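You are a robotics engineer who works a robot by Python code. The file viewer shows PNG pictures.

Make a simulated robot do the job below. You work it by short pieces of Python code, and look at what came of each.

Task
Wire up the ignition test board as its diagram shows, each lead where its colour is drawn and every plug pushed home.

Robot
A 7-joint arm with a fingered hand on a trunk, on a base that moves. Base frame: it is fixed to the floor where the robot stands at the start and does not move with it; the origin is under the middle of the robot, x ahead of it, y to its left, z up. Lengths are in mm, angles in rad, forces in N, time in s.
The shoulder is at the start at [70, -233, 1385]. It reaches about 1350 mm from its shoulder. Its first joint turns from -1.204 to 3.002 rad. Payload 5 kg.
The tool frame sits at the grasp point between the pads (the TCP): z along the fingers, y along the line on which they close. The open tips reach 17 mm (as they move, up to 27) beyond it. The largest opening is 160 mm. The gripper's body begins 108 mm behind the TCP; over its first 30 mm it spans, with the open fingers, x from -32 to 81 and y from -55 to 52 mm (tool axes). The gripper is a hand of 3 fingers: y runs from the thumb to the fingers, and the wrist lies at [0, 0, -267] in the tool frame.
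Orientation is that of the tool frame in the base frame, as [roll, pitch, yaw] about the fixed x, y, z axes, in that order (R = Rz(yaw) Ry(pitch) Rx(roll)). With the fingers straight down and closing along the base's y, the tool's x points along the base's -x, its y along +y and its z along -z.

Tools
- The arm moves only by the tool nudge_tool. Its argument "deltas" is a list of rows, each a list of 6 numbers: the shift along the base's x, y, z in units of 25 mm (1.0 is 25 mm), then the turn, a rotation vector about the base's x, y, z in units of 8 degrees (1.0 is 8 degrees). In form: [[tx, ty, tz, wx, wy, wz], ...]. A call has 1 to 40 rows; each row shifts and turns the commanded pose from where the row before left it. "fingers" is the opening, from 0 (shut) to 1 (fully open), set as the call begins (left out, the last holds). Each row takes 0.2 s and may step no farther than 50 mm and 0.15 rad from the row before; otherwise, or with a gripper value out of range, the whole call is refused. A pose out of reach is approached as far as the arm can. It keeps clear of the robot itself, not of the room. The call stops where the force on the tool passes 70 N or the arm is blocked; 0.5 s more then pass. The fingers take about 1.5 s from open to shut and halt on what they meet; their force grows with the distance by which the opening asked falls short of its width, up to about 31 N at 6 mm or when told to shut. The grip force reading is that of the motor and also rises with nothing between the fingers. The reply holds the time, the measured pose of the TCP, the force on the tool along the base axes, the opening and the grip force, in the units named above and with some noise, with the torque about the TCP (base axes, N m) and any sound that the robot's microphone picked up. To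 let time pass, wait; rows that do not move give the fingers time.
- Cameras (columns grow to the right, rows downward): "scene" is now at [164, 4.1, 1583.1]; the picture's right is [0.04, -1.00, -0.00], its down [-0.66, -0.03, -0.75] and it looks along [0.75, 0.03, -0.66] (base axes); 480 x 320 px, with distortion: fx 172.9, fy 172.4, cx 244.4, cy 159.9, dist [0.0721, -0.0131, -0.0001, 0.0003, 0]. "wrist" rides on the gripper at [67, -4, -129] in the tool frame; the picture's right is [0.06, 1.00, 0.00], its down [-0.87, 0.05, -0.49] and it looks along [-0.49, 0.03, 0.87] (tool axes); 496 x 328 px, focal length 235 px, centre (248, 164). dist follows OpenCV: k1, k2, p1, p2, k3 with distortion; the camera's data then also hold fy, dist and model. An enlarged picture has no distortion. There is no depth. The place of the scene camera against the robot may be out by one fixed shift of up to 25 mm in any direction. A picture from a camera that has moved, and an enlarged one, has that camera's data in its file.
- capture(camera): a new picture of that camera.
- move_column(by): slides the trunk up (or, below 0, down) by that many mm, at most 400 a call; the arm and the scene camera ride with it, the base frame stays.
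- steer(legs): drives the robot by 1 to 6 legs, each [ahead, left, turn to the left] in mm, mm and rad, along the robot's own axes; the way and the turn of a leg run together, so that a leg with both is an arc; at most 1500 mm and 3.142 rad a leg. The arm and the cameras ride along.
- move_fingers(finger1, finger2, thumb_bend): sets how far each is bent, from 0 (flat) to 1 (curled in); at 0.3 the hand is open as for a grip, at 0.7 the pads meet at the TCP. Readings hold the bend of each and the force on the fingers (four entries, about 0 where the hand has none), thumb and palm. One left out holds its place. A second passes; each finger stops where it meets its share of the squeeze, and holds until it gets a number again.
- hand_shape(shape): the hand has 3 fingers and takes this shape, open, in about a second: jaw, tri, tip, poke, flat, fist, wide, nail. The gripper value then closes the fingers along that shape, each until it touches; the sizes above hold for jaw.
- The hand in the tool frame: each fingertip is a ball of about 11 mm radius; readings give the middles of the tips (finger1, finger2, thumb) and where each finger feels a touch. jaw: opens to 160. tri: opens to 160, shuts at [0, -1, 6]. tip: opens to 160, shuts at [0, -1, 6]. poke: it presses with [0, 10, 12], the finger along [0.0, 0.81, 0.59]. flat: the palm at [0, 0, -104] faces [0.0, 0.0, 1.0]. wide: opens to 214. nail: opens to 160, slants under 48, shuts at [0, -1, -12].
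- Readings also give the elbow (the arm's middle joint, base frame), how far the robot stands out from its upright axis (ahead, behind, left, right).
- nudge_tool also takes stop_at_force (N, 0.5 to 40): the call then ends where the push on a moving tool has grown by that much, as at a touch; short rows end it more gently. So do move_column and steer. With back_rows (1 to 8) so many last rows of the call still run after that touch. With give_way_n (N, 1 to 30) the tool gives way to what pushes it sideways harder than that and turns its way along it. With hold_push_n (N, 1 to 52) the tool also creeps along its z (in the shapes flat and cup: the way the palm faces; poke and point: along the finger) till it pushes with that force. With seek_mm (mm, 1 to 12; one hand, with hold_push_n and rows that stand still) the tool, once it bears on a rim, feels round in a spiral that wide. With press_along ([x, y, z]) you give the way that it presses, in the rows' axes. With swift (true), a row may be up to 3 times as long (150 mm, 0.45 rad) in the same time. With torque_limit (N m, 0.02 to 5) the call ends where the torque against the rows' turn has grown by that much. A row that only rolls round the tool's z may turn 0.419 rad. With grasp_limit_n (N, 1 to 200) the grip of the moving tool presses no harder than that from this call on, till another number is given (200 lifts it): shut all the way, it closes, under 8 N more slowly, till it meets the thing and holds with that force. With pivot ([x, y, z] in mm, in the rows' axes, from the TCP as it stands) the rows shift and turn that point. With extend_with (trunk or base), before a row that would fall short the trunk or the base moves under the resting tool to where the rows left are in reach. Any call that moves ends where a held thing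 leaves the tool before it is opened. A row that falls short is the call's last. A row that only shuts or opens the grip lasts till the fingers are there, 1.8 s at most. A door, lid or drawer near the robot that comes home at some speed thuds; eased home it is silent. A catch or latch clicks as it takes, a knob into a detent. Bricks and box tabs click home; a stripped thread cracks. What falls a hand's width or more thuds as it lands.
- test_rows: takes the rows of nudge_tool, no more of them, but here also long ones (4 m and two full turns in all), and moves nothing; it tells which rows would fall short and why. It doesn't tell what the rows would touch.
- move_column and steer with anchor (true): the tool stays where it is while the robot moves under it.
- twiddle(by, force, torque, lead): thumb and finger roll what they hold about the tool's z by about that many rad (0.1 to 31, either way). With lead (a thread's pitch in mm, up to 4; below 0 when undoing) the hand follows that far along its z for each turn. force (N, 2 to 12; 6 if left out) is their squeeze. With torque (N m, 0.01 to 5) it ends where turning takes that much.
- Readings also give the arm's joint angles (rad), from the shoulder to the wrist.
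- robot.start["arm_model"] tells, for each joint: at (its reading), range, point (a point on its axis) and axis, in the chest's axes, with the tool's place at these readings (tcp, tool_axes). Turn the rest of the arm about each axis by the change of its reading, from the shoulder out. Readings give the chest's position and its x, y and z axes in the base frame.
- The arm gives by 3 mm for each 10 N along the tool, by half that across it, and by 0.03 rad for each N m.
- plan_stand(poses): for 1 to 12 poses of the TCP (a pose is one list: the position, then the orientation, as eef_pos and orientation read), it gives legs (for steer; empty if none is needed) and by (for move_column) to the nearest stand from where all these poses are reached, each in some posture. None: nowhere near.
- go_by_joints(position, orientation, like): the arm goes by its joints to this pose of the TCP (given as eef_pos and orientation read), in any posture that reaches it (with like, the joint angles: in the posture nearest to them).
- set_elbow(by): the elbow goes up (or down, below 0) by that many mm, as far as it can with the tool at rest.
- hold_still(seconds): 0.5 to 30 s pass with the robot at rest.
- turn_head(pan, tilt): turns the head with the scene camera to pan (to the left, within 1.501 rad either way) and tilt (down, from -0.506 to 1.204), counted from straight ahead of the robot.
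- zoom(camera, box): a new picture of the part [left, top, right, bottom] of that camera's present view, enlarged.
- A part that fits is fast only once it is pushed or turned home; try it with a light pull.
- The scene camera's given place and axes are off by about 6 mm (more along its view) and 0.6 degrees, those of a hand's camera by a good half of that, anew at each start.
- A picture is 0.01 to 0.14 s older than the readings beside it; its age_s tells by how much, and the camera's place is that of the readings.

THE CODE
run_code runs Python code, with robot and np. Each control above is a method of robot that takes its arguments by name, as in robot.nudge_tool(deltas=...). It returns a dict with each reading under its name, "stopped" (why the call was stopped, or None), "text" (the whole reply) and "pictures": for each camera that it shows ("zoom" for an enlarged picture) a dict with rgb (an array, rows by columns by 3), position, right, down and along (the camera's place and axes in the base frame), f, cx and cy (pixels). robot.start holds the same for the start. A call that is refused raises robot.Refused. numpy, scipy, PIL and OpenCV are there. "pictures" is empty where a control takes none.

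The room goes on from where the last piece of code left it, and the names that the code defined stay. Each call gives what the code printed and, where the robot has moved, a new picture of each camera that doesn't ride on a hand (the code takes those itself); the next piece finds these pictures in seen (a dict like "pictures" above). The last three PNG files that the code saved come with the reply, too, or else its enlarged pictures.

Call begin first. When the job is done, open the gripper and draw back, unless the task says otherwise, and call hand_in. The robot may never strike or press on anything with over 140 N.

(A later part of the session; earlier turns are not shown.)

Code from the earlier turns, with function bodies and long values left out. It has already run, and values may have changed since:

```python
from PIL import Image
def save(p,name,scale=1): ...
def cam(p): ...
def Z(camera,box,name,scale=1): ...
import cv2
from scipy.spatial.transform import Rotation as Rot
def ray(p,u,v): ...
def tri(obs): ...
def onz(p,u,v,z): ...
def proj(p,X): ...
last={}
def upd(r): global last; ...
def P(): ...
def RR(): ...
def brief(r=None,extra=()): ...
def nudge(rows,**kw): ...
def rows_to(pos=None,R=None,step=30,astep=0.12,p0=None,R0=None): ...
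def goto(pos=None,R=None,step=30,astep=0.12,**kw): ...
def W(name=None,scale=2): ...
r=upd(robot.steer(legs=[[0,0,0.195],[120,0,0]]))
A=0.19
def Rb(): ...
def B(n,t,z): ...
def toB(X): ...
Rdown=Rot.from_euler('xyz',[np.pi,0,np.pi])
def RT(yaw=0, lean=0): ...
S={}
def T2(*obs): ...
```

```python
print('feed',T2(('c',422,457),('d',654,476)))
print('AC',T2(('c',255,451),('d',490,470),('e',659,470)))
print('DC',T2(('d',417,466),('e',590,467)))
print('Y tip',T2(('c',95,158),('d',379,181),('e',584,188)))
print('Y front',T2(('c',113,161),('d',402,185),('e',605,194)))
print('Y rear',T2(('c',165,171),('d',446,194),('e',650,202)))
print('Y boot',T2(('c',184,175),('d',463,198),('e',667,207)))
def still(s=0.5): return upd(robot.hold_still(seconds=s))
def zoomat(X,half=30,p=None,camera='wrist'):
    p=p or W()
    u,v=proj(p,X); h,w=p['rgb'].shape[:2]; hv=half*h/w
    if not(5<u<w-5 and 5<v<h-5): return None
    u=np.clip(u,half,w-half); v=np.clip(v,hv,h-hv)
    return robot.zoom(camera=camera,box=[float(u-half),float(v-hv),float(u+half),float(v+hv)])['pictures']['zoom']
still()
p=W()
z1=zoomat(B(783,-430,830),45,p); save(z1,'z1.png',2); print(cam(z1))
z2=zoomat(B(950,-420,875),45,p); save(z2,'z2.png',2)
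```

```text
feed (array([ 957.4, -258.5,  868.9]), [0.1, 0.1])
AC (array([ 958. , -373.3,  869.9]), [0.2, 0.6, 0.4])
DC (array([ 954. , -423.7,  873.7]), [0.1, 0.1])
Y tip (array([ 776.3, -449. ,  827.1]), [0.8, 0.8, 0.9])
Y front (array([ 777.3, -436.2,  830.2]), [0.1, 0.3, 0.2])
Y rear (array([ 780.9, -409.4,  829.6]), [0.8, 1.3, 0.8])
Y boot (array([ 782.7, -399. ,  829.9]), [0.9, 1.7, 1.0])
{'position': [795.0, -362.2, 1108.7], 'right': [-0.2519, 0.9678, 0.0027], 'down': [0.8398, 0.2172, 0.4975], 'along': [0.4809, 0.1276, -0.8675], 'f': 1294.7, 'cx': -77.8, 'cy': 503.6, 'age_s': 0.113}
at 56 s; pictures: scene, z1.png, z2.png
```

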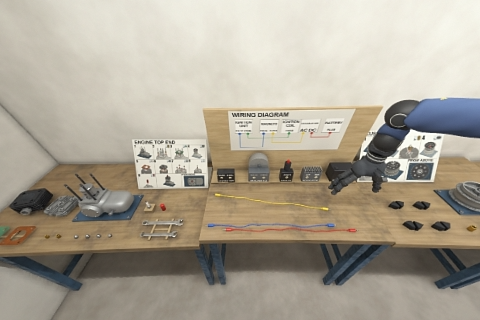

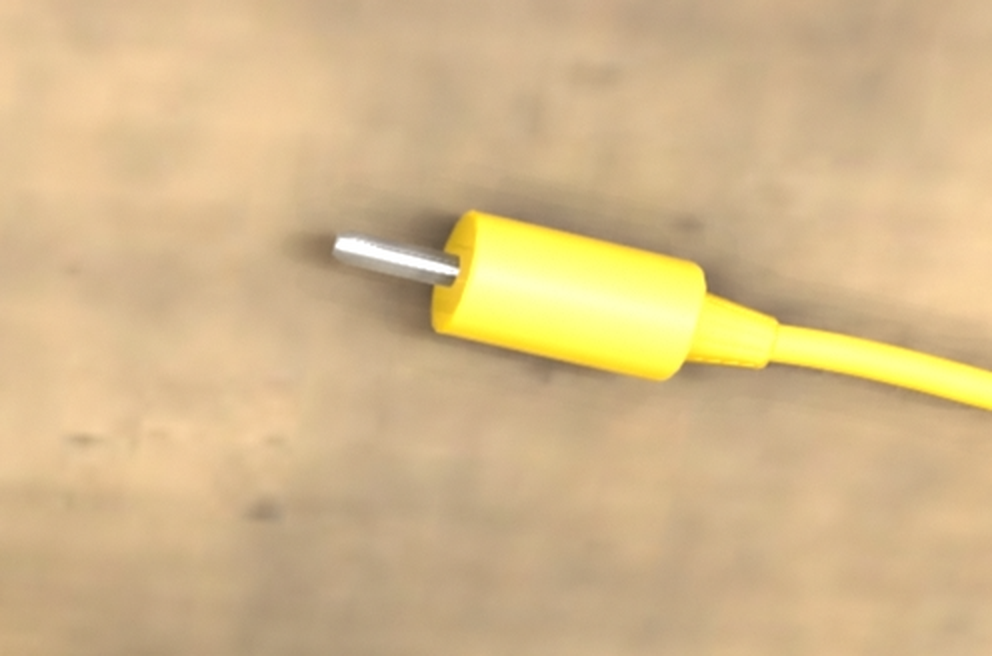

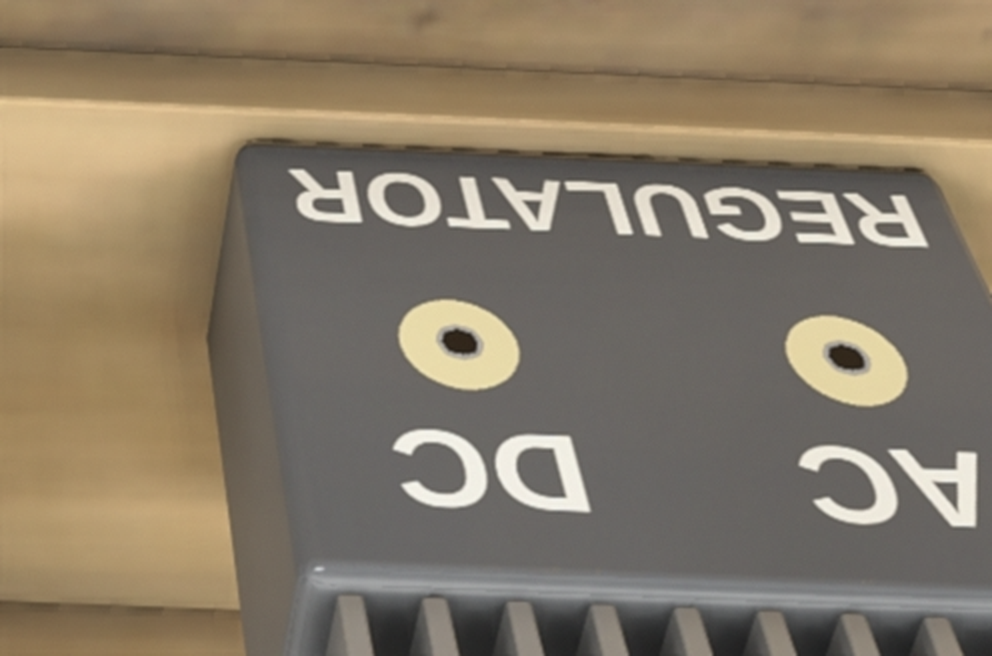

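```python
SK0=dict(IUp=[955,116,871],IUc=[955,66,871],Mp=[955,-71.5,871],Mc=[955,-127.5,871],feed=[955,-258.5,871],AC=[955,-373.5,871],DC=[955,-423.5,871],plus=[955,-560,871])
def ring(z,near=None):
    im=z['rgb'].astype(int); r,g,b=im[...,0],im[...,1],im[...,2]
    m=((r>150)&(g>140)&(r-b>25)&(r-g<28)&(g-b>20)).astype(np.uint8)
    m=cv2.morphologyEx(m,cv2.MORPH_OPEN,np.ones((2,2),np.uint8))
    cs,h=cv2.findContours(m,cv2.RETR_CCOMP,cv2.CHAIN_APPROX_NONE)
    best=None
    for i,c in enumerate(cs):
        if h[0][i][3]!=-1 or h[0][i][2]==-1 or len(c)<40: continue
        (cx,cy),(a,b_),an=cv2.fitEllipse(c); ar=cv2.contourArea(c)
        if ar<300 or abs(ar/(np.pi*a*b_/4)-1)>0.04: continue
        if im[int(cy),int(cx)].sum()>330: continue
        d=0 if near is None else np.hypot(cx-near[0],cy-near[1])
        if best is None or d<best[0]: best=(d,cx+0.5,cy+0.5,a,b_)
    return best
OBS=[]
def collect():
    still(); p=W(); got=[]
    for k,v in SK0.items():
        X=B(*v); 
        if (X-np.array(p['position']))@np.array(p['along'])<50: continue
        u=proj(p,X)
        if not(20<u[0]<476 and 15<u[1]<313): continue
        z=zoomat(X,42,p)
        e=ring(z,proj(z,X))
        if e and e[0]<70:
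            OBS.append((k,{kk:vv for kk,vv in z.items() if kk!='rgb'},e[1],e[2],P(),RR())); got.append((k,round(e[0])))
    print(np.round(toB(P())),got); return p
collect()
for (n,t,z,yaw,lean) in [(850,-520,940,0,0.3),(830,-470,930,0,0.7),(850,-400,950,-0.6,0.3),(850,-440,950,0.7,0.3),(860,-380,960,0,0.0),(820,-320,920,0,0.8)]:
    goto(B(n,t,z),RT(yaw,lean)); p=collect()
save(p,'w1.png',2)
```

```text
[ 781. -501.  980.] [('AC', 6), ('DC', 7), ('plus', 34)]
[ 849. -521.  940.] [('DC', 6), ('plus', 46)]
[ 829. -469.  931.] [('AC', 4), ('DC', 5), ('plus', 37)]
[ 852. -398.  952.] [('feed', 6), ('AC', 1), ('DC', 2), ('plus', 29)]
[ 848. -443.  948.] [('Mp', 7), ('Mc', 8), ('feed', 10), ('AC', 14), ('DC', 16), ('plus', 62)]
[ 859. -380.  962.] [('AC', 6), ('DC', 7)]
[ 820. -320.  918.] [('Mp', 13), ('feed', 12), ('AC', 13), ('DC', 14), ('plus', 35)]
at 70 s; pictures: scene, w1.png
```

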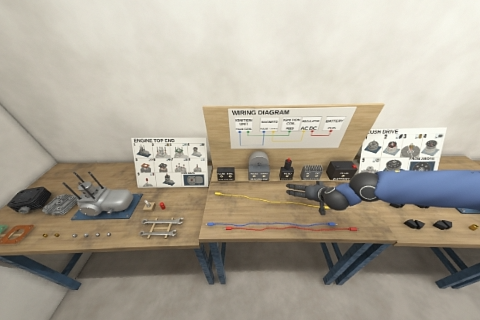

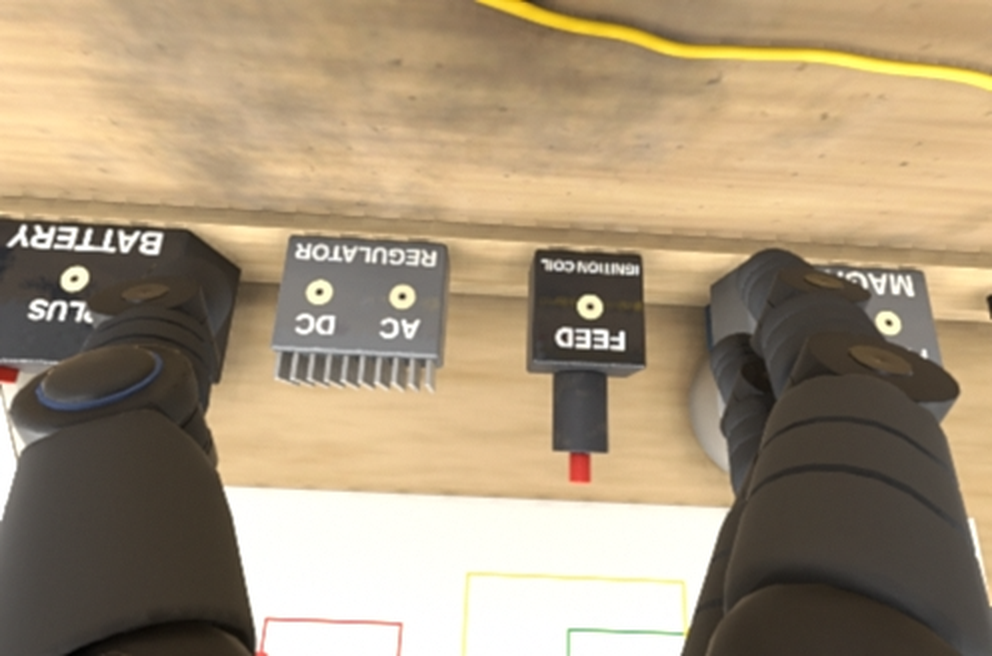

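```python
SK0['plus']=[955,-565,871]
for (n,t,z,yaw,lean) in [(840,-170,930,0,0.6),(850,-100,950,0.7,0.3),(850,-100,950,-0.7,0.3),(860,-90,960,0,0),(840,20,930,0,0.5),(850,60,960,0.6,0.2),(850,90,950,-0.6,0.3),(870,80,940,0,0.2)]:
    goto(B(n,t,z),RT(yaw,lean)); p=collect()
from scipy.optimize import least_squares
keys=list(SK0)
def corr(p,x):
    Rc=np.array([p['right'],p['down'],p['along']],float).T
    q=dict(p); q['position']=np.array(p['position'])+Rc@x[:3]
    R2=Rc@Rot.from_rotvec(x[3:6]).as_matrix()
    q['right'],q['down'],q['along']=R2.T
    return q
def res(x):
    out=[]
    for k,p,u,v,_,_ in OBS:
        X=B(*x[6+3*keys.index(k):9+3*keys.index(k)]); q=corr(p,x)
        o,d=ray(q,u,v); e=(X-o)-d*((X-o)@d); out+=list(e)
    out+=list(x[:3]/4*0.5)+list(x[3:6]/0.007*0.5)
    return np.array(out)
x0=np.r_[np.zeros(6),np.array([SK0[k] for k in keys],float).ravel()]
s=least_squares(res,x0,x_scale=np.r_[1,1,1,.005,.005,.005,np.ones(24)])
CX=s.x[:6]; print(np.round(CX[:3],2).tolist(),np.round(np.degrees(CX[3:]),2).tolist(),np.sqrt(np.mean(s.fun**2)))
SK={k:s.x[6+3*i:9+3*i] for i,k in enumerate(keys)}
for k in keys: print(k,SK[k],sum(o[0]==k for o in OBS))
save(p,'w1.png',2)
```

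```text
[ 841. -168.  931.] [('Mp', 9), ('Mc', 9), ('feed', 11), ('DC', 12)]
[ 849. -102.  949.] [('IUp', 12), ('IUc', 13), ('Mp', 23), ('Mc', 28)]
[853. -99. 950.] [('Mp', 11), ('Mc', 9), ('feed', 10), ('AC', 9), ('DC', 9)]
[860. -90. 961.] [('Mp', 13), ('Mc', 12)]
[838.  21. 930.] [('IUp', 13), ('IUc', 10), ('Mp', 8), ('Mc', 7)]
[850.  60. 958.] [('IUp', 7), ('IUc', 9), ('Mp', 24)]
[851.  88. 949.] [('IUp', 10), ('IUc', 10), ('Mp', 9), ('Mc', 10)]
[870.  81. 941.] [('IUp', 5), ('IUc', 3)]
[1.61, -0.23, -1.43] [0.14, 0.35, 0.05] 0.4702791111316442
IUp [950.8 119.7 872.8] 5
IUc [951.1  69.8 872.8] 5
Mp [952.4 -66.6 872.5] 9
Mc [ 953.  -122.7  872.1] 7
feed [ 953.4 -255.   872.7] 5
AC [ 954.5 -369.4  872. ] 7
DC [ 954.8 -419.7  871.9] 9
plus [ 956.7 -564.9  871. ] 6
at 89 s; pictures: scene, w1.png
```

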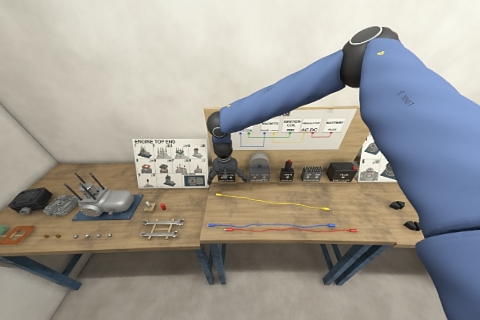

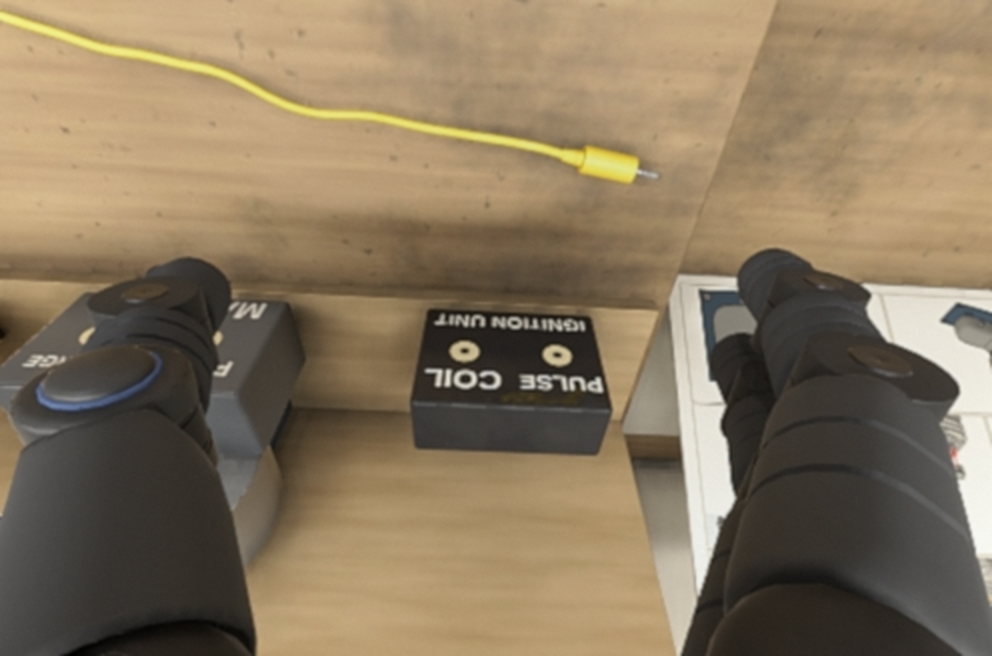

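```python
SKw={k:B(*v) for k,v in SK.items()}
A=0.1986
SK={k:toB(v) for k,v in SKw.items()}
for k in SK: print(k,SK[k])
goto(B(780,40,1050),RT(0,0))
goto(B(680,0,1330),RT(0,-0.45)); brief(extra=['joint angles'])
robot.turn_head(pan=0,tilt=0.5)
def SZ(X,half=30):
    p=robot.capture(camera='scene')['pictures']['scene']; u,v=proj(p,X); hv=half*2/3
    return robot.zoom(camera='scene',box=[float(u-half),float(v-hv),float(u+half),float(v+hv)])['pictures']['zoom']
ims=[]
for sh in ['jaw','tip','nail']:
    upd(robot.hand_shape(shape=sh)); r=nudge([[0]*6]*3,fingers=0.09); brief(r,['fingertips','bend'])
    ims.append(SZ(P()+RR().apply([0,0,-45]),42)['rgb'])
goto(None,Rot.from_euler('z',A)*Rot.from_euler('y',0.45)*Rot.from_euler('z',np.pi/2)*Rdown)
for sh in ['jaw','tip','nail']:
    upd(robot.hand_shape(shape=sh)); r=nudge([[0]*6]*3,fingers=0.09); brief(r,['fingertips','bend'])
    ims.append(SZ(P()+RR().apply([0,0,-45]),42)['rgb'])
M=np.vstack([np.hstack(ims[:3]),np.hstack(ims[3:])])
Image.fromarray((255*(M/255.)**0.6).astype(np.uint8)).save('m.png')
```

```text
IUp [951.8 111.5 872.8]
IUc [951.6  61.6 872.8]
Mp [951.8 -74.8 872.5]
Mc [ 951.9 -130.8  872.1]
feed [ 951.2 -263.2  872.7]
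AC [ 951.2 -377.6  872. ]
DC [ 951.1 -427.9  871.9]
plus [ 951.8 -573.1  871. ]
t 93.4 pos [668.5, 133.1, 1327.9] ori [3.135, -0.454, -2.937] F [0.4, 0.1, 0.3] w 159.5 g 0.0 stop None joint angles=[2.347, 0.307, -2.025, 1.88, -1.197, 1.093, 1.497]
t 99.2 pos [666.8, 134.2, 1329.4] ori [3.134, -0.455, -2.94] F [-0.1, 0.3, 0.0] w 15.5 g 0.0 stop None fingertips=[[14.6, 17.4, 6.0], [-14.7, 17.2, 5.7], [-0.8, -18.8, 4.9]] bend=[0.67, 0.67, 0.66]
t 103.4 pos [666.8, 134.2, 1329.4] ori [3.134, -0.455, -2.94] F [0.3, 0.8, 0.2] w 14.6 g 0.1 stop None fingertips=[[15.2, 17.9, 5.7], [-14.5, 17.7, 5.6], [0.1, -19.6, 4.3]] bend=[0.67, 0.67, 0.66]
t 107.7 pos [666.8, 134.2, 1329.4] ori [3.134, -0.455, -2.94] F [-0.2, 0.5, -0.1] w 14.7 g 0.0 stop None fingertips=[[15.2, 17.4, -11.6], [-15.8, 18.9, -12.1], [0.0, -19.2, -12.5]] bend=[0.72, 0.71, 0.57]
t 114.8 pos [664.4, 133.9, 1328.8] ori [2.694, 0.001, -1.378] F [0.9, 0.2, 0.1] w 14.3 g 0.0 stop None fingertips=[[15.2, 17.2, 5.8], [-15.1, 18.6, 6.9], [-0.1, -18.9, 5.0]] bend=[0.67, 0.66, 0.66]
t 118.8 pos [664.4, 133.9, 1328.8] ori [2.694, 0.001, -1.378] F [0.2, -0.1, 0.1] w 14.3 g 0.1 stop None fingertips=[[14.7, 16.4, 6.9], [-15.4, 18.5, 6.1], [0.2, -19.0, 5.1]] bend=[0.67, 0.66, 0.66]
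t 123.2 pos [664.4, 133.9, 1328.8] ori [2.694, 0.001, -1.378] F [0.5, 0.7, 0.3] w 13.3 g 0.0 stop None fingertips=[[15.0, 17.9, -12.2], [-15.3, 16.8, -11.9], [-0.3, -19.1, -13.4]] bend=[0.72, 0.72, 0.58]
at 123 s; pictures: scene, m.png
```

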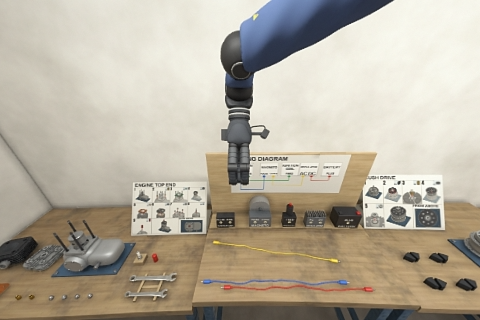

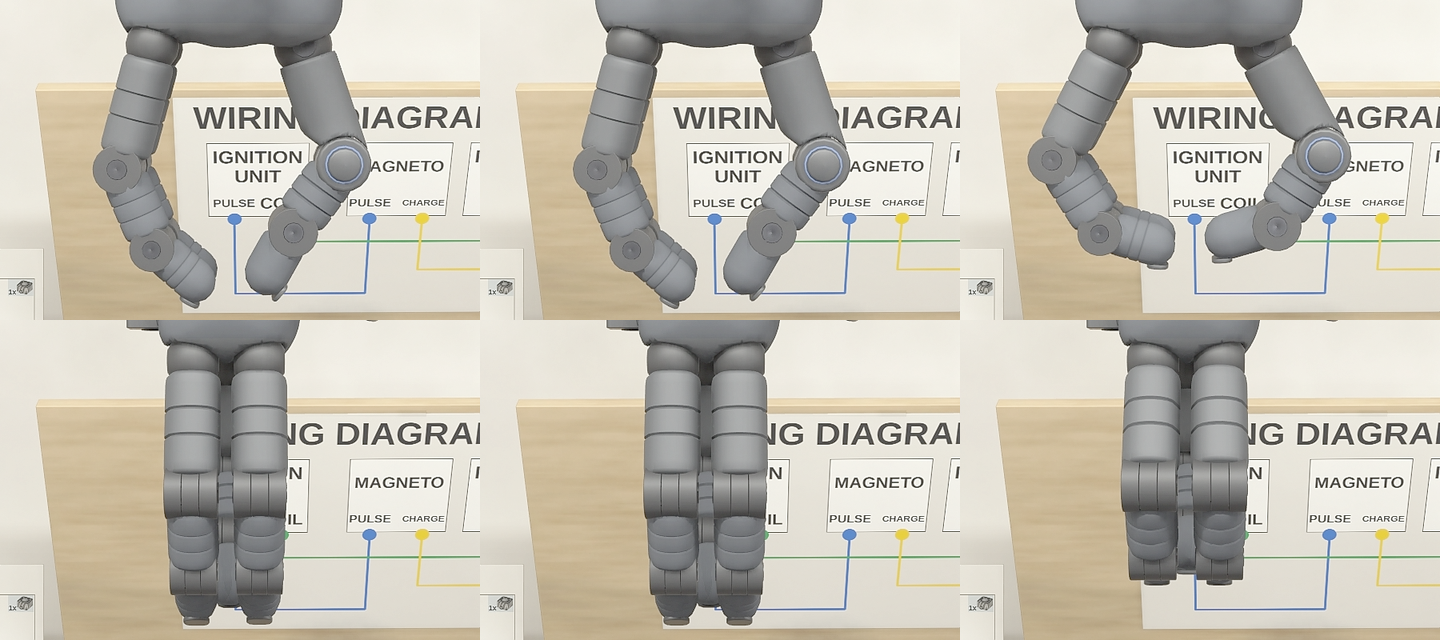

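```python
goto(None,RT(0,-0.45))
upd(robot.hand_shape(shape='jaw')); nudge([[0]*6]*2,fingers=0.2)
ims=[]
for f1,f2,th in [(0,0.62,0.62),(0.15,0.64,0.64),(0.3,0.66,0.66),(0.5,0.68,0.68),(0.8,0.62,0.5),(1.0,0.62,0.5)]:
    r=upd(robot.move_fingers(finger1=f1,finger2=f2,thumb_bend=th)); r=still(); brief(r,['fingertips','bend','finger forces'])
    ims.append(SZ(P()+RR().apply([0,20,-45]),52)['rgb'])
M=np.vstack([np.hstack(ims[:3]),np.hstack(ims[3:])])
Image.fromarray((255*(M/255.)**0.6).astype(np.uint8)).save('m.png')
r=upd(robot.move_fingers(finger1=1.0,finger2=0.66,thumb_bend=0.66)); print(r['text']); W('w1.png')
```

```text
t 132.2 pos [666.9, 134.5, 1328.6] ori [-3.136, -0.451, -2.938] F [0.5, 0.0, -0.4] w 127.8 g 0.1 stop None fingertips=[[14.4, 113.5, -8.9], [-14.7, 25.5, 5.7], [-0.3, -28.0, 5.2]] bend=[0.12, 0.62, 0.62] finger forces=[0.0, 0.0, 0.0, 0.0, 0.1, 0.0]
t 133.6 pos [666.9, 134.5, 1328.6] ori [-3.136, -0.451, -2.938] F [0.0, 0.7, 0.0] w 119.8 g 0.1 stop None fingertips=[[15.6, 109.1, -2.7], [-14.5, 21.1, 6.0], [-0.4, -23.8, 5.0]] bend=[0.15, 0.64, 0.64] finger forces=[0.0, 0.0, 0.0, 0.0, 0.1, 0.0]
t 135.0 pos [666.9, 134.5, 1328.6] ori [-3.136, -0.451, -2.938] F [0.1, -0.3, -0.8] w 96.6 g 0.0 stop None fingertips=[[14.8, 90.2, 5.6], [-15.3, 18.3, 5.3], [-0.1, -20.1, 4.5]] bend=[0.3, 0.66, 0.66] finger forces=[0.1, 0.1, 0.0, 0.0, 0.1, 0.0]
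t 136.8 pos [666.9, 134.5, 1328.6] ori [-3.136, -0.451, -2.938] F [0.2, 0.3, 0.1] w 54.7 g 0.1 stop None fingertips=[[14.8, 50.5, 6.9], [-15.2, 15.0, 5.5], [0.8, -16.2, 6.0]] bend=[0.5, 0.68, 0.68] finger forces=[0.0, 0.0, 0.0, 0.0, 0.0, 0.1]
t 138.5 pos [666.9, 134.5, 1328.6] ori [-3.136, -0.451, -2.938] F [0.5, -0.3, -0.3] w 32.4 g 0.0 stop None fingertips=[[15.0, -8.8, -9.5], [-16.0, 26.9, 6.1], [0.1, -51.8, 4.8]] bend=[0.8, 0.62, 0.5] finger forces=[0.0, 0.0, 0.0, 0.0, 0.0, 0.0]
t 140.2 pos [666.9, 134.5, 1328.6] ori [-3.136, -0.451, -2.938] F [0.0, 0.1, 0.1] w 40.1 g 0.0 stop None fingertips=[[15.0, -26.3, -51.4], [-16.0, 26.9, 6.1], [0.0, -42.0, 0.7]] bend=[0.99, 0.62, 0.42] finger forces=[0.1, 0.0, 0.1, 0.0, 0.0, 0.1]
time_s: 141.2
eef_pos: [666.9, 134.5, 1328.6]
orientation: [-3.136, -0.451, -2.938]
ft_force: [0.1, 0.3, 0.1]
mean force: [-0.01, 0.05, -0.05]
wrist_torque: [-0.01, -0.02, 0.0]
width: 38.2
grasp_force: 0.1
shape: fingers
bend: [1.0, 0.66, 0.67]
finger forces: [0.1, 0.0, 0.1, 0.0, 0.0, 0.1]
fingertips: [[15.6, -25.5, -52.4], [-15.0, 18.9, 6.1], [0.5, -12.2, -3.1]]
joint angles: [2.344, 0.3, -2.016, 1.88, -1.216, 1.089, 1.489]
elbow: [646.2, -245.6, 1762.3]
trunk travel left (down, up): [-779.0, 161.0]
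robot x, y, heading: [113.7, 25.8, 0.194]
stands out: [731.0, 280.0, 280.0, 456.0]
chest position: [124.0, 19.9, 1389.4]
chest axes: [[0.9817, 0.1902, -0.0042], [-0.1902, 0.9817, 0.0024], [0.0046, -0.0015, 1.0]]
head pan, tilt: [-0.002, 0.499]
at 141 s; pictures: scene, m.png, w1.png
```

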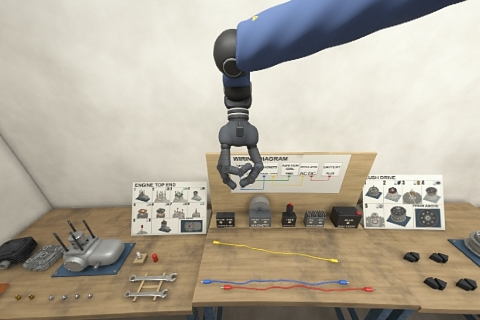

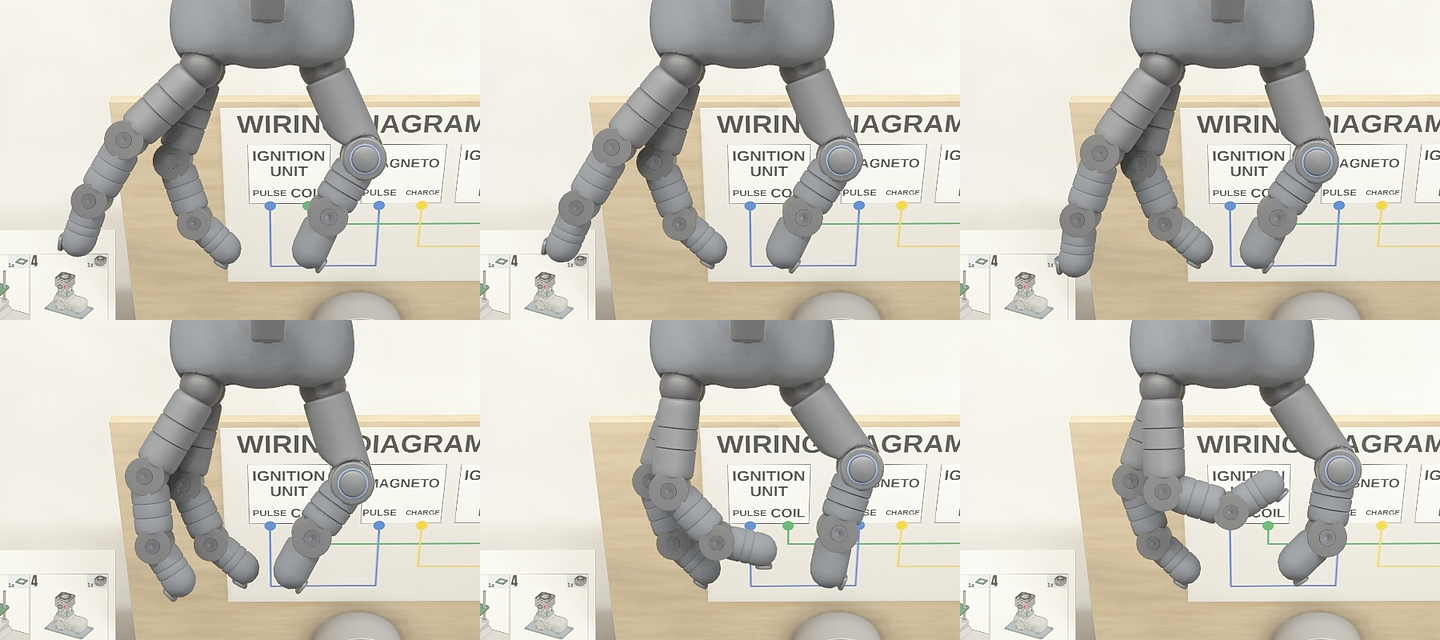

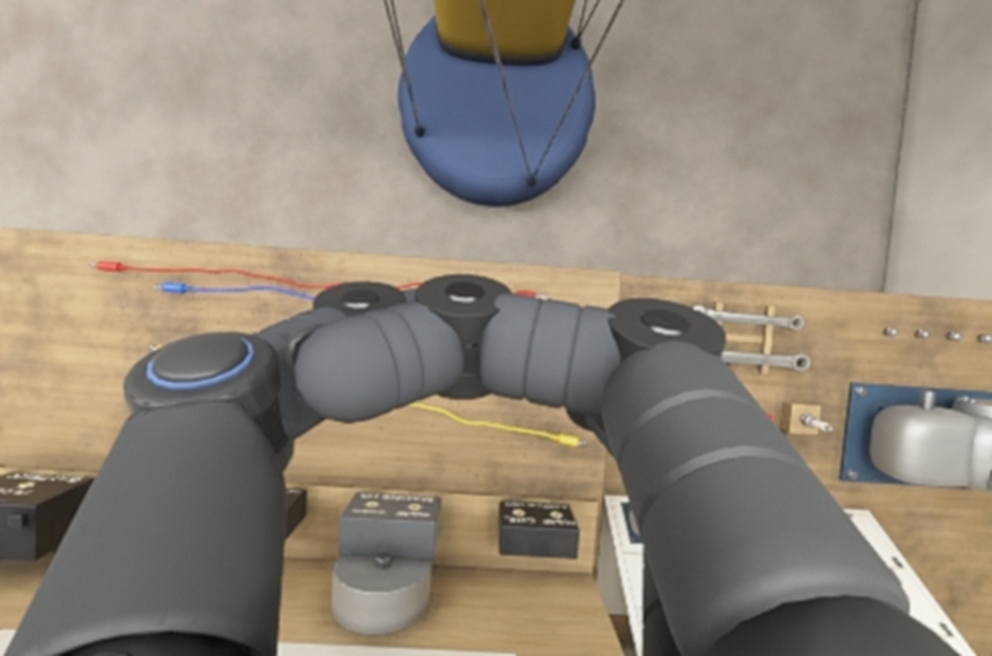

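```python
upd(robot.move_fingers(finger1=0.12,finger2=0.6,thumb_bend=0.58)); still(1.0)
upd(robot.move_fingers(finger1=0.12,finger2=0.6,thumb_bend=0.6)); brief(extra=['fingertips','bend'])
robot.turn_head(pan=-0.25,tilt=0.85)
PHI=np.radians(24.6)
G=np.array([[-np.cos(PHI),-np.sin(PHI),0],[-np.sin(PHI),np.cos(PHI),0],[0,0,-1]]).T
PIN=np.array([-7.5,-0.5,5.4])
def RG(psi=0,lean=0,roll=0):
    return Rot.from_euler('z',A+psi)*Rot.from_euler('x',roll)*Rot.from_euler('y',-lean)*Rot.from_matrix(G.T)
def pinch(): return P()+RR().apply(PIN)
def gop(Xb,R,**kw): return goto(B(*Xb)-R.apply(PIN),R,**kw)
def CW(name=None,scale=2): return corr(W(name,scale),CX)
def CZ(X,half=42,p=None,name=None):
    z=zoomat(X,half,p or CW())
    if z is None: return None
    if name: save(z,name,2)
    return corr(z,CX)
goto(B(720,-200,1050),RT(0,0))
gop([777,-400,930],RG(0,0.0)); still(); brief(extra=['joint angles'])
v1=CZ(B(779,-420,831),60,name='z1.png')
gop([777,-420,900],RG(-1.65,0.2)); still(); brief(extra=['joint angles'])
v2=CZ(B(779,-420,831),60,name='z2.png'); CW('w1.png');
```

```text
t 144.8 pos [666.9, 134.6, 1328.6] ori [-3.136, -0.451, -2.938] F [-0.2, 0.2, -0.2] w 113.5 g 0.0 stop None fingertips=[[14.1, 94.5, 1.3], [-15.3, 30.5, 6.2], [0.5, -32.5, 5.1]] bend=[0.27, 0.6, 0.6]
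t 152.0 pos [836.1, -244.2, 935.1] ori [3.14, 0.005, -2.522] F [0.8, 0.1, -0.6] w 131.8 g 0.0 stop None joint angles=[1.876, 1.002, -2.192, 2.002, -1.171, -0.005, 0.52]
t 156.3 pos [838.4, -248.8, 907.6] ori [-3.059, 0.18, 2.135] F [0.5, -0.1, 0.0] w 131.8 g 0.0 stop None joint angles=[1.756, 0.899, -2.121, 1.974, -1.333, -0.145, 2.257]
at 156 s; pictures: scene, z1.png, z2.png, w1.png
```

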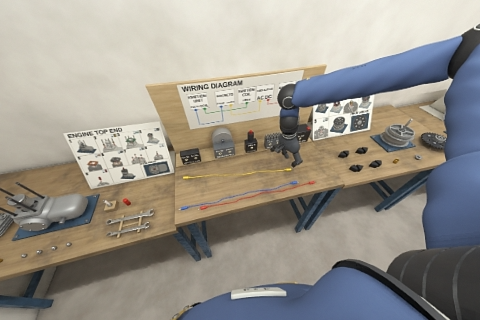

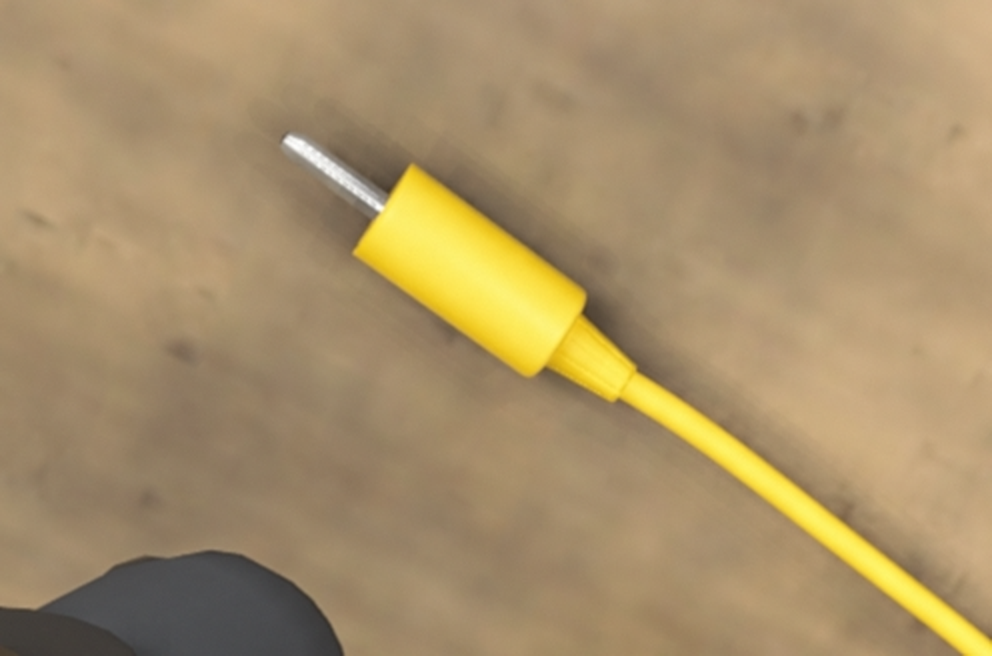

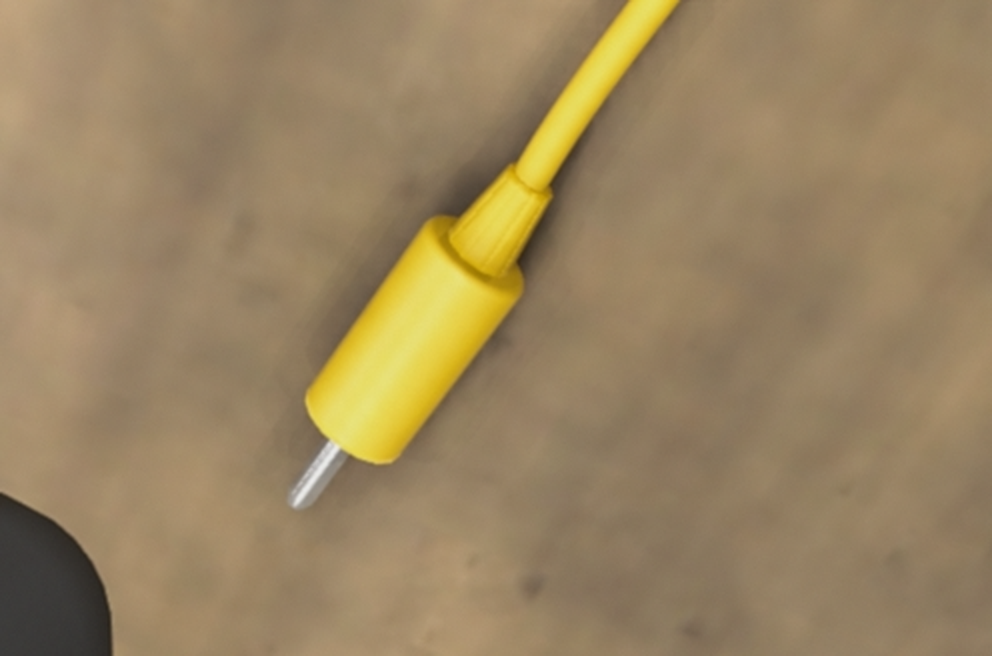

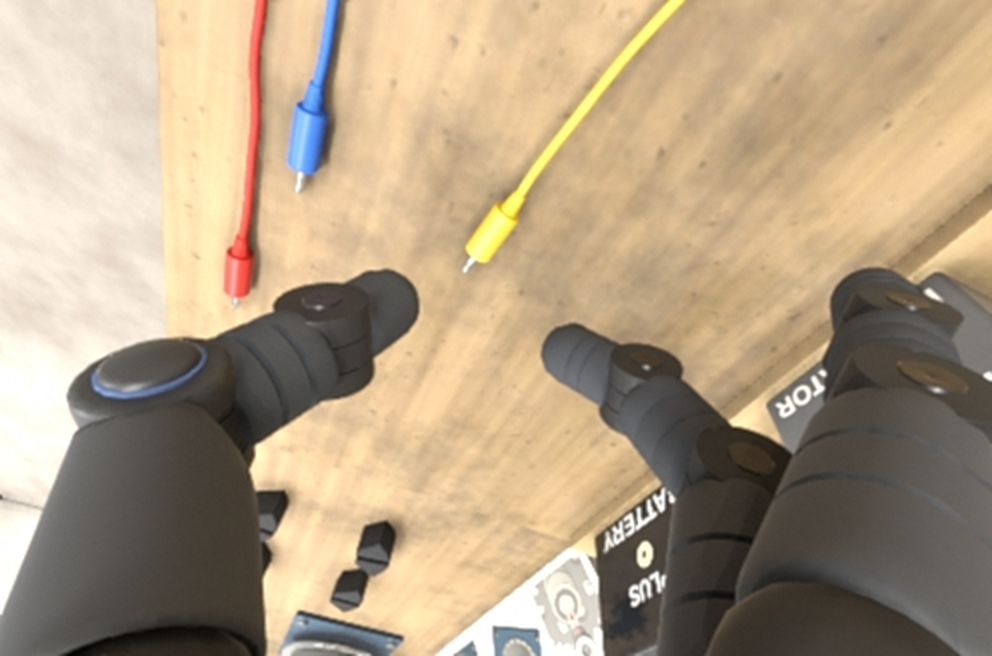

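```python
def cmask(rgb,col):
    h=cv2.cvtColor(rgb,cv2.COLOR_RGB2HSV).astype(int); H,S_,V=h[...,0],h[...,1],h[...,2]
    if col=='y': m=(H>=21)&(H<=35)&(S_>110)&(V>100)
    if col=='b': m=(H>=100)&(H<=120)&(S_>90)&(V>60)
    if col=='r': m=((H<=7)|(H>=172))&(S_>110)&(V>70)
    m=m.astype(np.uint8); m=cv2.morphologyEx(m,cv2.MORPH_OPEN,np.ones((3,3),np.uint8)); m=cv2.morphologyEx(m,cv2.MORPH_CLOSE,np.ones((5,5),np.uint8))
    return m
def projN(p,X):
    d=X-np.array(p['position']); z=d@np.array(p['along'])
    return np.c_[p['cx']+p['f']*(d@np.array(p['right']))/z,p['cy']+p['f']*(d@np.array(p['down']))/z]
def axis(psi,el): return Rb().apply([np.cos(psi)*np.cos(el),np.sin(psi)*np.cos(el),np.sin(el)])
th_=np.linspace(0,2*np.pi,40,endpoint=False)
def hull(p,F,d,rings):
    a=np.cross(d,[0,0,1.]); a/=np.linalg.norm(a); b=np.cross(d,a)
    C=np.outer(np.cos(th_),a)+np.outer(np.sin(th_),b)
    uv=projN(p,np.vstack([F-d*s+C*r for s,r in rings]))
    return uv[cv2.convexHull(uv.astype(np.float32),returnPoints=False).ravel()]
def sdist(H,pts):
    E=np.roll(H,-1,0)-H; L=np.linalg.norm(E,axis=1); ok=L>1e-6; H,E,L=H[ok],E[ok],L[ok]
    N=np.c_[E[:,1],-E[:,0]]/L[:,None]
    if ((H.mean(0)-H[0])@N[0])>0: N=-N
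    return (pts@N.T-(H*N).sum(1)).max(1)
DIM=dict(r=7,L=26,rb=4.2,rb2=3,Lb=10,Lp=14)
def parts(p,F,d,D=None):
    D=D or DIM
    return [hull(p,F,d,[(0,D['r']),(D['L']-1,D['r']),(D['L'],D['r']-1)]),hull(p,F,d,[(D['L'],D['rb']),(D['L']+D['Lb'],D['rb2'])]),hull(p,F,d,[(0,2),(-D['Lp']+1.5,2),(-D['Lp'],1.2)])]
def contour(p,col,excl_dark=True):
    m=cmask(p['rgb'],col); cs,_=cv2.findContours(m,cv2.RETR_EXTERNAL,cv2.CHAIN_APPROX_NONE)
    pts=np.vstack([c[:,0,:] for c in cs if len(c)>30]).astype(float)
    h,w=m.shape; pts=pts[(pts[:,0]>1)&(pts[:,1]>1)&(pts[:,0]<w-2)&(pts[:,1]<h-2)]
    return pts+0.5
def fitplug(views,col,F0,psi0,el0=0,fixz=None,fitel=False,fitdim=False,name=None):
    C=[contour(p,col) for p in views]
    def un(x):
        F=B(x[0],x[1],x[2] if fixz is None else fixz); d=axis(x[3],x[4] if fitel else el0); D=dict(DIM)
        if fitdim: D.update(r=x[5],L=x[6],rb=x[7],rb2=x[8],Lb=x[9])
        return F,d,D
    x=np.r_[F0,psi0,el0,DIM['r'],DIM['L'],DIM['rb'],DIM['rb2'],DIM['Lb']].astype(float); xi=x.copy()
    for gate,fs in [(7,3),(4,1.5),(2,0.5),(1,0.25)]:
        F,d,D=un(x); sel=[]
        for p,c in zip(views,C):
            k=np.linalg.norm(F-p['position'])/p['f']; Hs=parts(p,F,d,D)
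            sd=np.minimum(sdist(Hs[0],c),sdist(Hs[1],c))*k
            e=projN(p,np.array([F-d*(D['L']+D['Lb']-1.5),F])); ax=(e[1]-e[0])/np.linalg.norm(e[1]-e[0])
            sel.append((c[(np.abs(sd)<gate)&((c-e[0])@ax>0)],k))
        def f(x):
            F,d,D=un(x); o=[]
            for p,(c,k) in zip(views,sel):
                Hs=parts(p,F,d,D); o.append((np.minimum(sdist(Hs[0],c),sdist(Hs[1],c))+0.5)*k)
            return np.r_[np.concatenate(o),(x-xi)*1e-2]
        s=least_squares(f,x,loss='soft_l1',f_scale=fs,x_scale=[1,1,1,.03,.03,1,1,1,1,1],diff_step=None); x=s.x
    F,d,D=un(x)
    if name:
        Image.fromarray(np.hstack([overlay(p,F,d,D) for p in views])).save(name)
    print('front',toB(F),'psi',round(np.degrees(x[3]),1),'el',round(np.degrees(np.arcsin(d[2])),1),'rms',round(float(np.sqrt(np.mean(s.fun**2))),2),[len(c) for c,k in sel],{k:round(float(v),1) for k,v in D.items()} if fitdim else '')
    return toB(F),x[3]
def overlay(p,F,d,D=None):
    im=p['rgb'].copy()
    for H in parts(p,F,d,D): cv2.polylines(im,[np.round((H-0.5)*16).astype(np.int32)],True,(0,255,0),1,cv2.LINE_AA,4)
    return im
tip,_=tri([(v1,285/2,139/2),(v2,296/2,505/2)]); print(toB(tip),_)
Fy,psy=fitplug([v1,v2],'y',toB(tip)+[1,14,0],-1.65,fitel=True,fitdim=True,name='m.png')
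```

```text
[ 768.7 -450.9  832.3] [1.3, 1.3]
front [ 771.6 -434.   833.7] psi -78.7 el -56.8 rms 0.42 [412, 121] {'r': 5.9, 'L': 31.1, 'rb': -3.0, 'rb2': 3.0, 'Lb': 90.4, 'Lp': 14.0}
at 156 s; pictures: m.png
```

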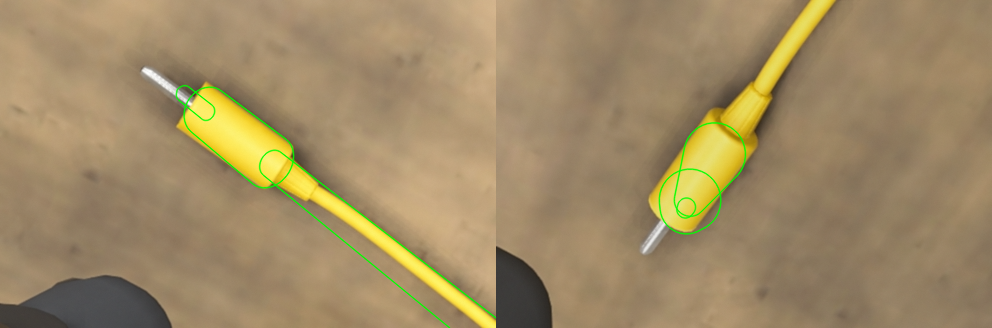

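```python
Fy,psy=fitplug([v1,v2],'y',toB(tip)+[1,14,0],-1.65,name='m.png')
for v in (v1,v2):
    fitplug([v],'y',Fy,psy)
    fitplug([v],'y',Fy,psy,fixz=831)
for v in (v1,v2):
    for z in (831,):
        print([toB(onz(v,u/2,w/2,z)) for u,w in ([(285,139),(415,165),(354,253),(587,298),(532,377),(637,369),(614,401)] if v is v1 else [(296,505)])])
```

```text
front [ 770.6 -437.8  832.7] psi -96.9 el 0.0 rms 0.54 [111, 193] 
front [ 775.4 -438.1  819.5] psi -99.2 el 0.0 rms 0.3 [287] 
front [ 772.4 -438.2  831. ] psi -99.0 el 0.0 rms 0.42 [295] 
front [ 770.8 -444.1  820.2] psi -99.1 el 0.0 rms 0.24 [302] 
front [ 769.8 -438.1  831. ] psi -98.5 el 0.0 rms 0.54 [313] 
[array([ 770.3, -451.3,  831. ]), array([ 766. , -436.7,  831. ]), array([ 778.7, -439. ,  831. ]), array([ 770.6, -411.9,  831. ]), array([ 782.5, -413.5,  831. ]), array([ 775.6, -402.4,  831. ]), array([ 780.5, -403.1,  831. ])]
[array([ 767.6, -451.2,  831. ])]
at 156 s; pictures: m.png
```

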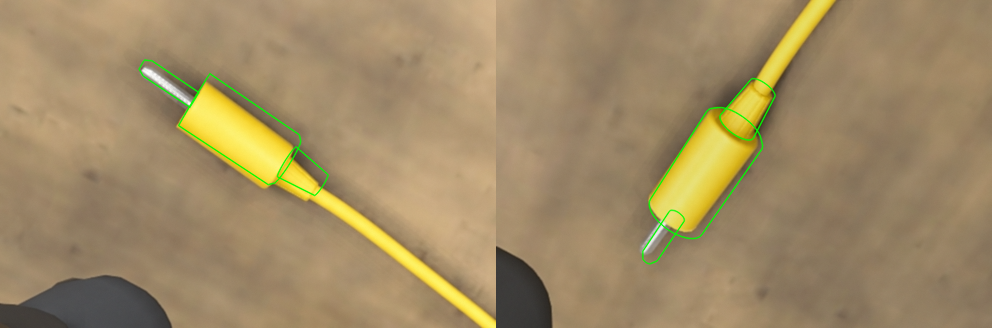

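```python
DIM.update(r=6.45,L=25.5,rb=4.0,rb2=2.6,Lb=10,Lp=13.5)
PHI=np.radians(25.3)
G=np.array([[-np.cos(PHI),-np.sin(PHI),0],[-np.sin(PHI),np.cos(PHI),0],[0,0,-1]]).T
for v in (v1,v2): Fy,psy=fitplug([v],'y',Fy,psy,fixz=831)
def tipsB(): return np.array([toB(P()+RR().apply(t)) for t in last['fingertips']])
def settle(Xb,R,n=2,tol=0.7,**kw):
    for i in range(n):
        r=gop(Xb,R,**kw); still()
        e=np.linalg.norm(toB(pinch())-Xb); ea=(R*RR().inv()).magnitude()
        if e<tol and ea<0.006: break
    return r
upd(robot.move_fingers(finger1=0.12,finger2=0.63,thumb_bend=0.63))
SP=18.0
Rg=RG(psy,0.17,0.05)
tg=Fy-SP*toB(axis(psy,0))
settle(np.r_[tg[:2],856],Rg); brief(); print(tipsB())
v3=CZ(B(*tg),70,name='z1.png')
Fy,psy=fitplug([v3],'y',Fy,psy,fixz=831,name='m.png')
```

```text
front [ 772.3 -438.   831. ] psi -99.2 el 0.0 rms 0.17 [293] 
front [ 769.5 -438.1  831. ] psi -99.2 el 0.0 rms 0.11 [309] 
t 159.8 pos [837.2, -253.6, 860.0] ori [-3.109, 0.176, 2.049] F [-0.1, 0.2, -0.5] w 125.7 g 0.1 stop None
[[ 875.7 -368.3  860.1]
 [ 799.5 -422.1  855.9]
 [ 745.1 -421.9  856. ]]
front [ 770.4 -437.2  831. ] psi -99.2 el 0.0 rms 0.11 [320]
at 160 s; pictures: scene, z1.png, m.png
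```

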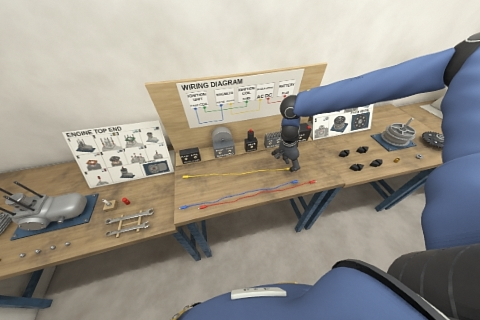

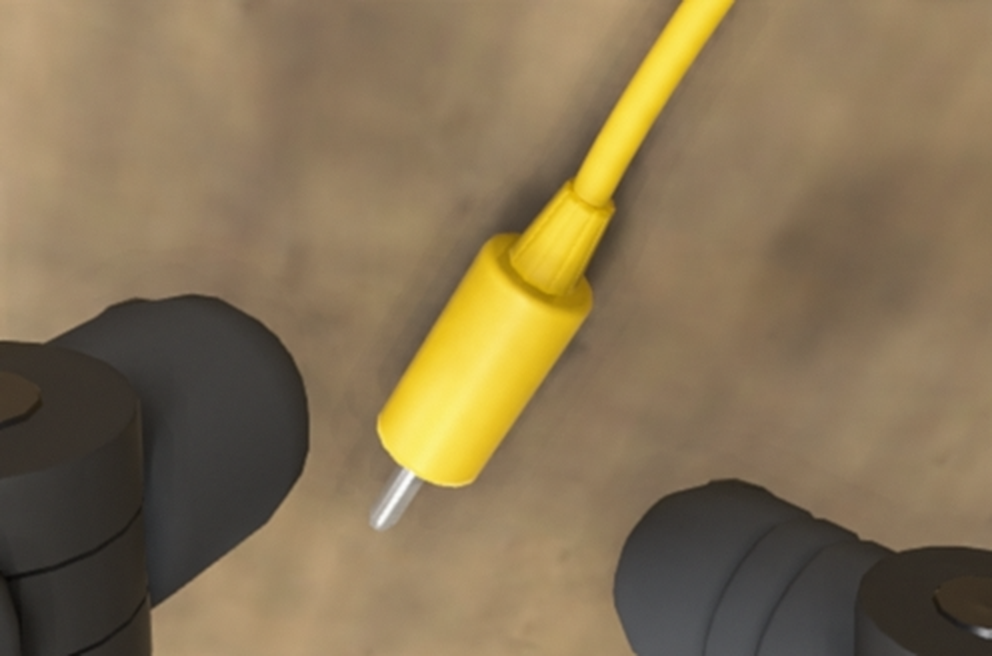

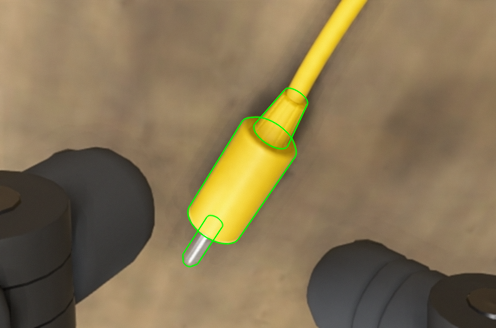

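```python
def avg_tips(n=4):
    return np.mean([still()['fingertips'] for i in range(n)],0)
ft=avg_tips(); print(ft)
im=v3['rgb'].copy()
for t in ft[1:]:
    X=P()+RR().apply(t); u=proj(v3,X); rad=11*v3['f']/((X-v3['position'])@v3['along'])
    cv2.circle(im,(int(u[0]),int(u[1])),int(rad),(0,255,0),1)
Image.fromarray(im).resize((992,656)).save('m.png')
tg=Fy-SP*toB(axis(psy,0))
settle(np.r_[tg[:2],846],Rg); print(toB(pinch()))
r=nudge([[0,0,-1/25,0,0,0]]*16,stop_at_force=3); brief(extra=['finger forces','fingertips']); print(toB(pinch())); print(r['text'])
v4=CZ(B(*tg),70,name='z1.png')
```

```text
[[ 14.5 113.3  -6.4]
 [-15.   25.6   6. ]
 [  0.  -26.7   4.9]]
[ 773.9 -420.3  845.5]
t 167.4 pos [838.2, -251.1, 838.0] ori [-3.11, 0.173, 2.048] F [0.1, 0.0, 0.3] w 124.2 g 0.1 stop stopped in row 14: the force on the tool changed by as much as was asked; the commanded pose now lies on the row's line, as far along as the tool got finger forces=[0.1, 0.1, 0.1, 0.0, 0.0, 0.0] fingertips=[[14.5, 113.3, -6.4], [-15.0, 25.6, 6.0], [0.8, -24.6, 4.8]]
[ 773.8 -419.7  834. ]
time_s: 167.4
eef_pos: [838.2, -251.1, 838.0]
orientation: [-3.11, 0.173, 2.048]
ft_force: [0.1, 0.0, 0.3]
wrist_torque: [0.0, 0.0, -0.02]
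width: 124.2
grasp_force: 0.1
shape: fingers
bend: [0.12, 0.63, 0.63]
finger forces: [0.1, 0.1, 0.1, 0.0, 0.0, 0.0]
fingertips: [[14.5, 113.3, -6.4], [-15.0, 25.6, 6.0], [0.8, -24.6, 4.8]]
joint angles: [1.672, 0.899, -2.145, 1.936, -1.227, -0.225, 2.302]
elbow: [677.0, -531.5, 1402.9]
joints allow a turn about the tool's z of: [0.698, -5.236]
trunk travel left (down, up): [-774.0, 166.0]
robot x, y, heading: [113.7, 25.8, 0.194]
stands out: [777.0, 280.0, 280.0, 758.0]
chest position: [124.3, 17.3, 1382.9]
chest axes: [[0.9817, 0.1903, -0.0042], [-0.1902, 0.9817, 0.0049], [0.0051, -0.004, 1.0]]
head pan, tilt: [-0.25, 0.85]
stopped in row 14: the force on the tool changed by as much as was asked; the commanded pose now lies on the row's line, as far along as the tool got
at 167 s; pictures: scene, m.png, z1.png
```

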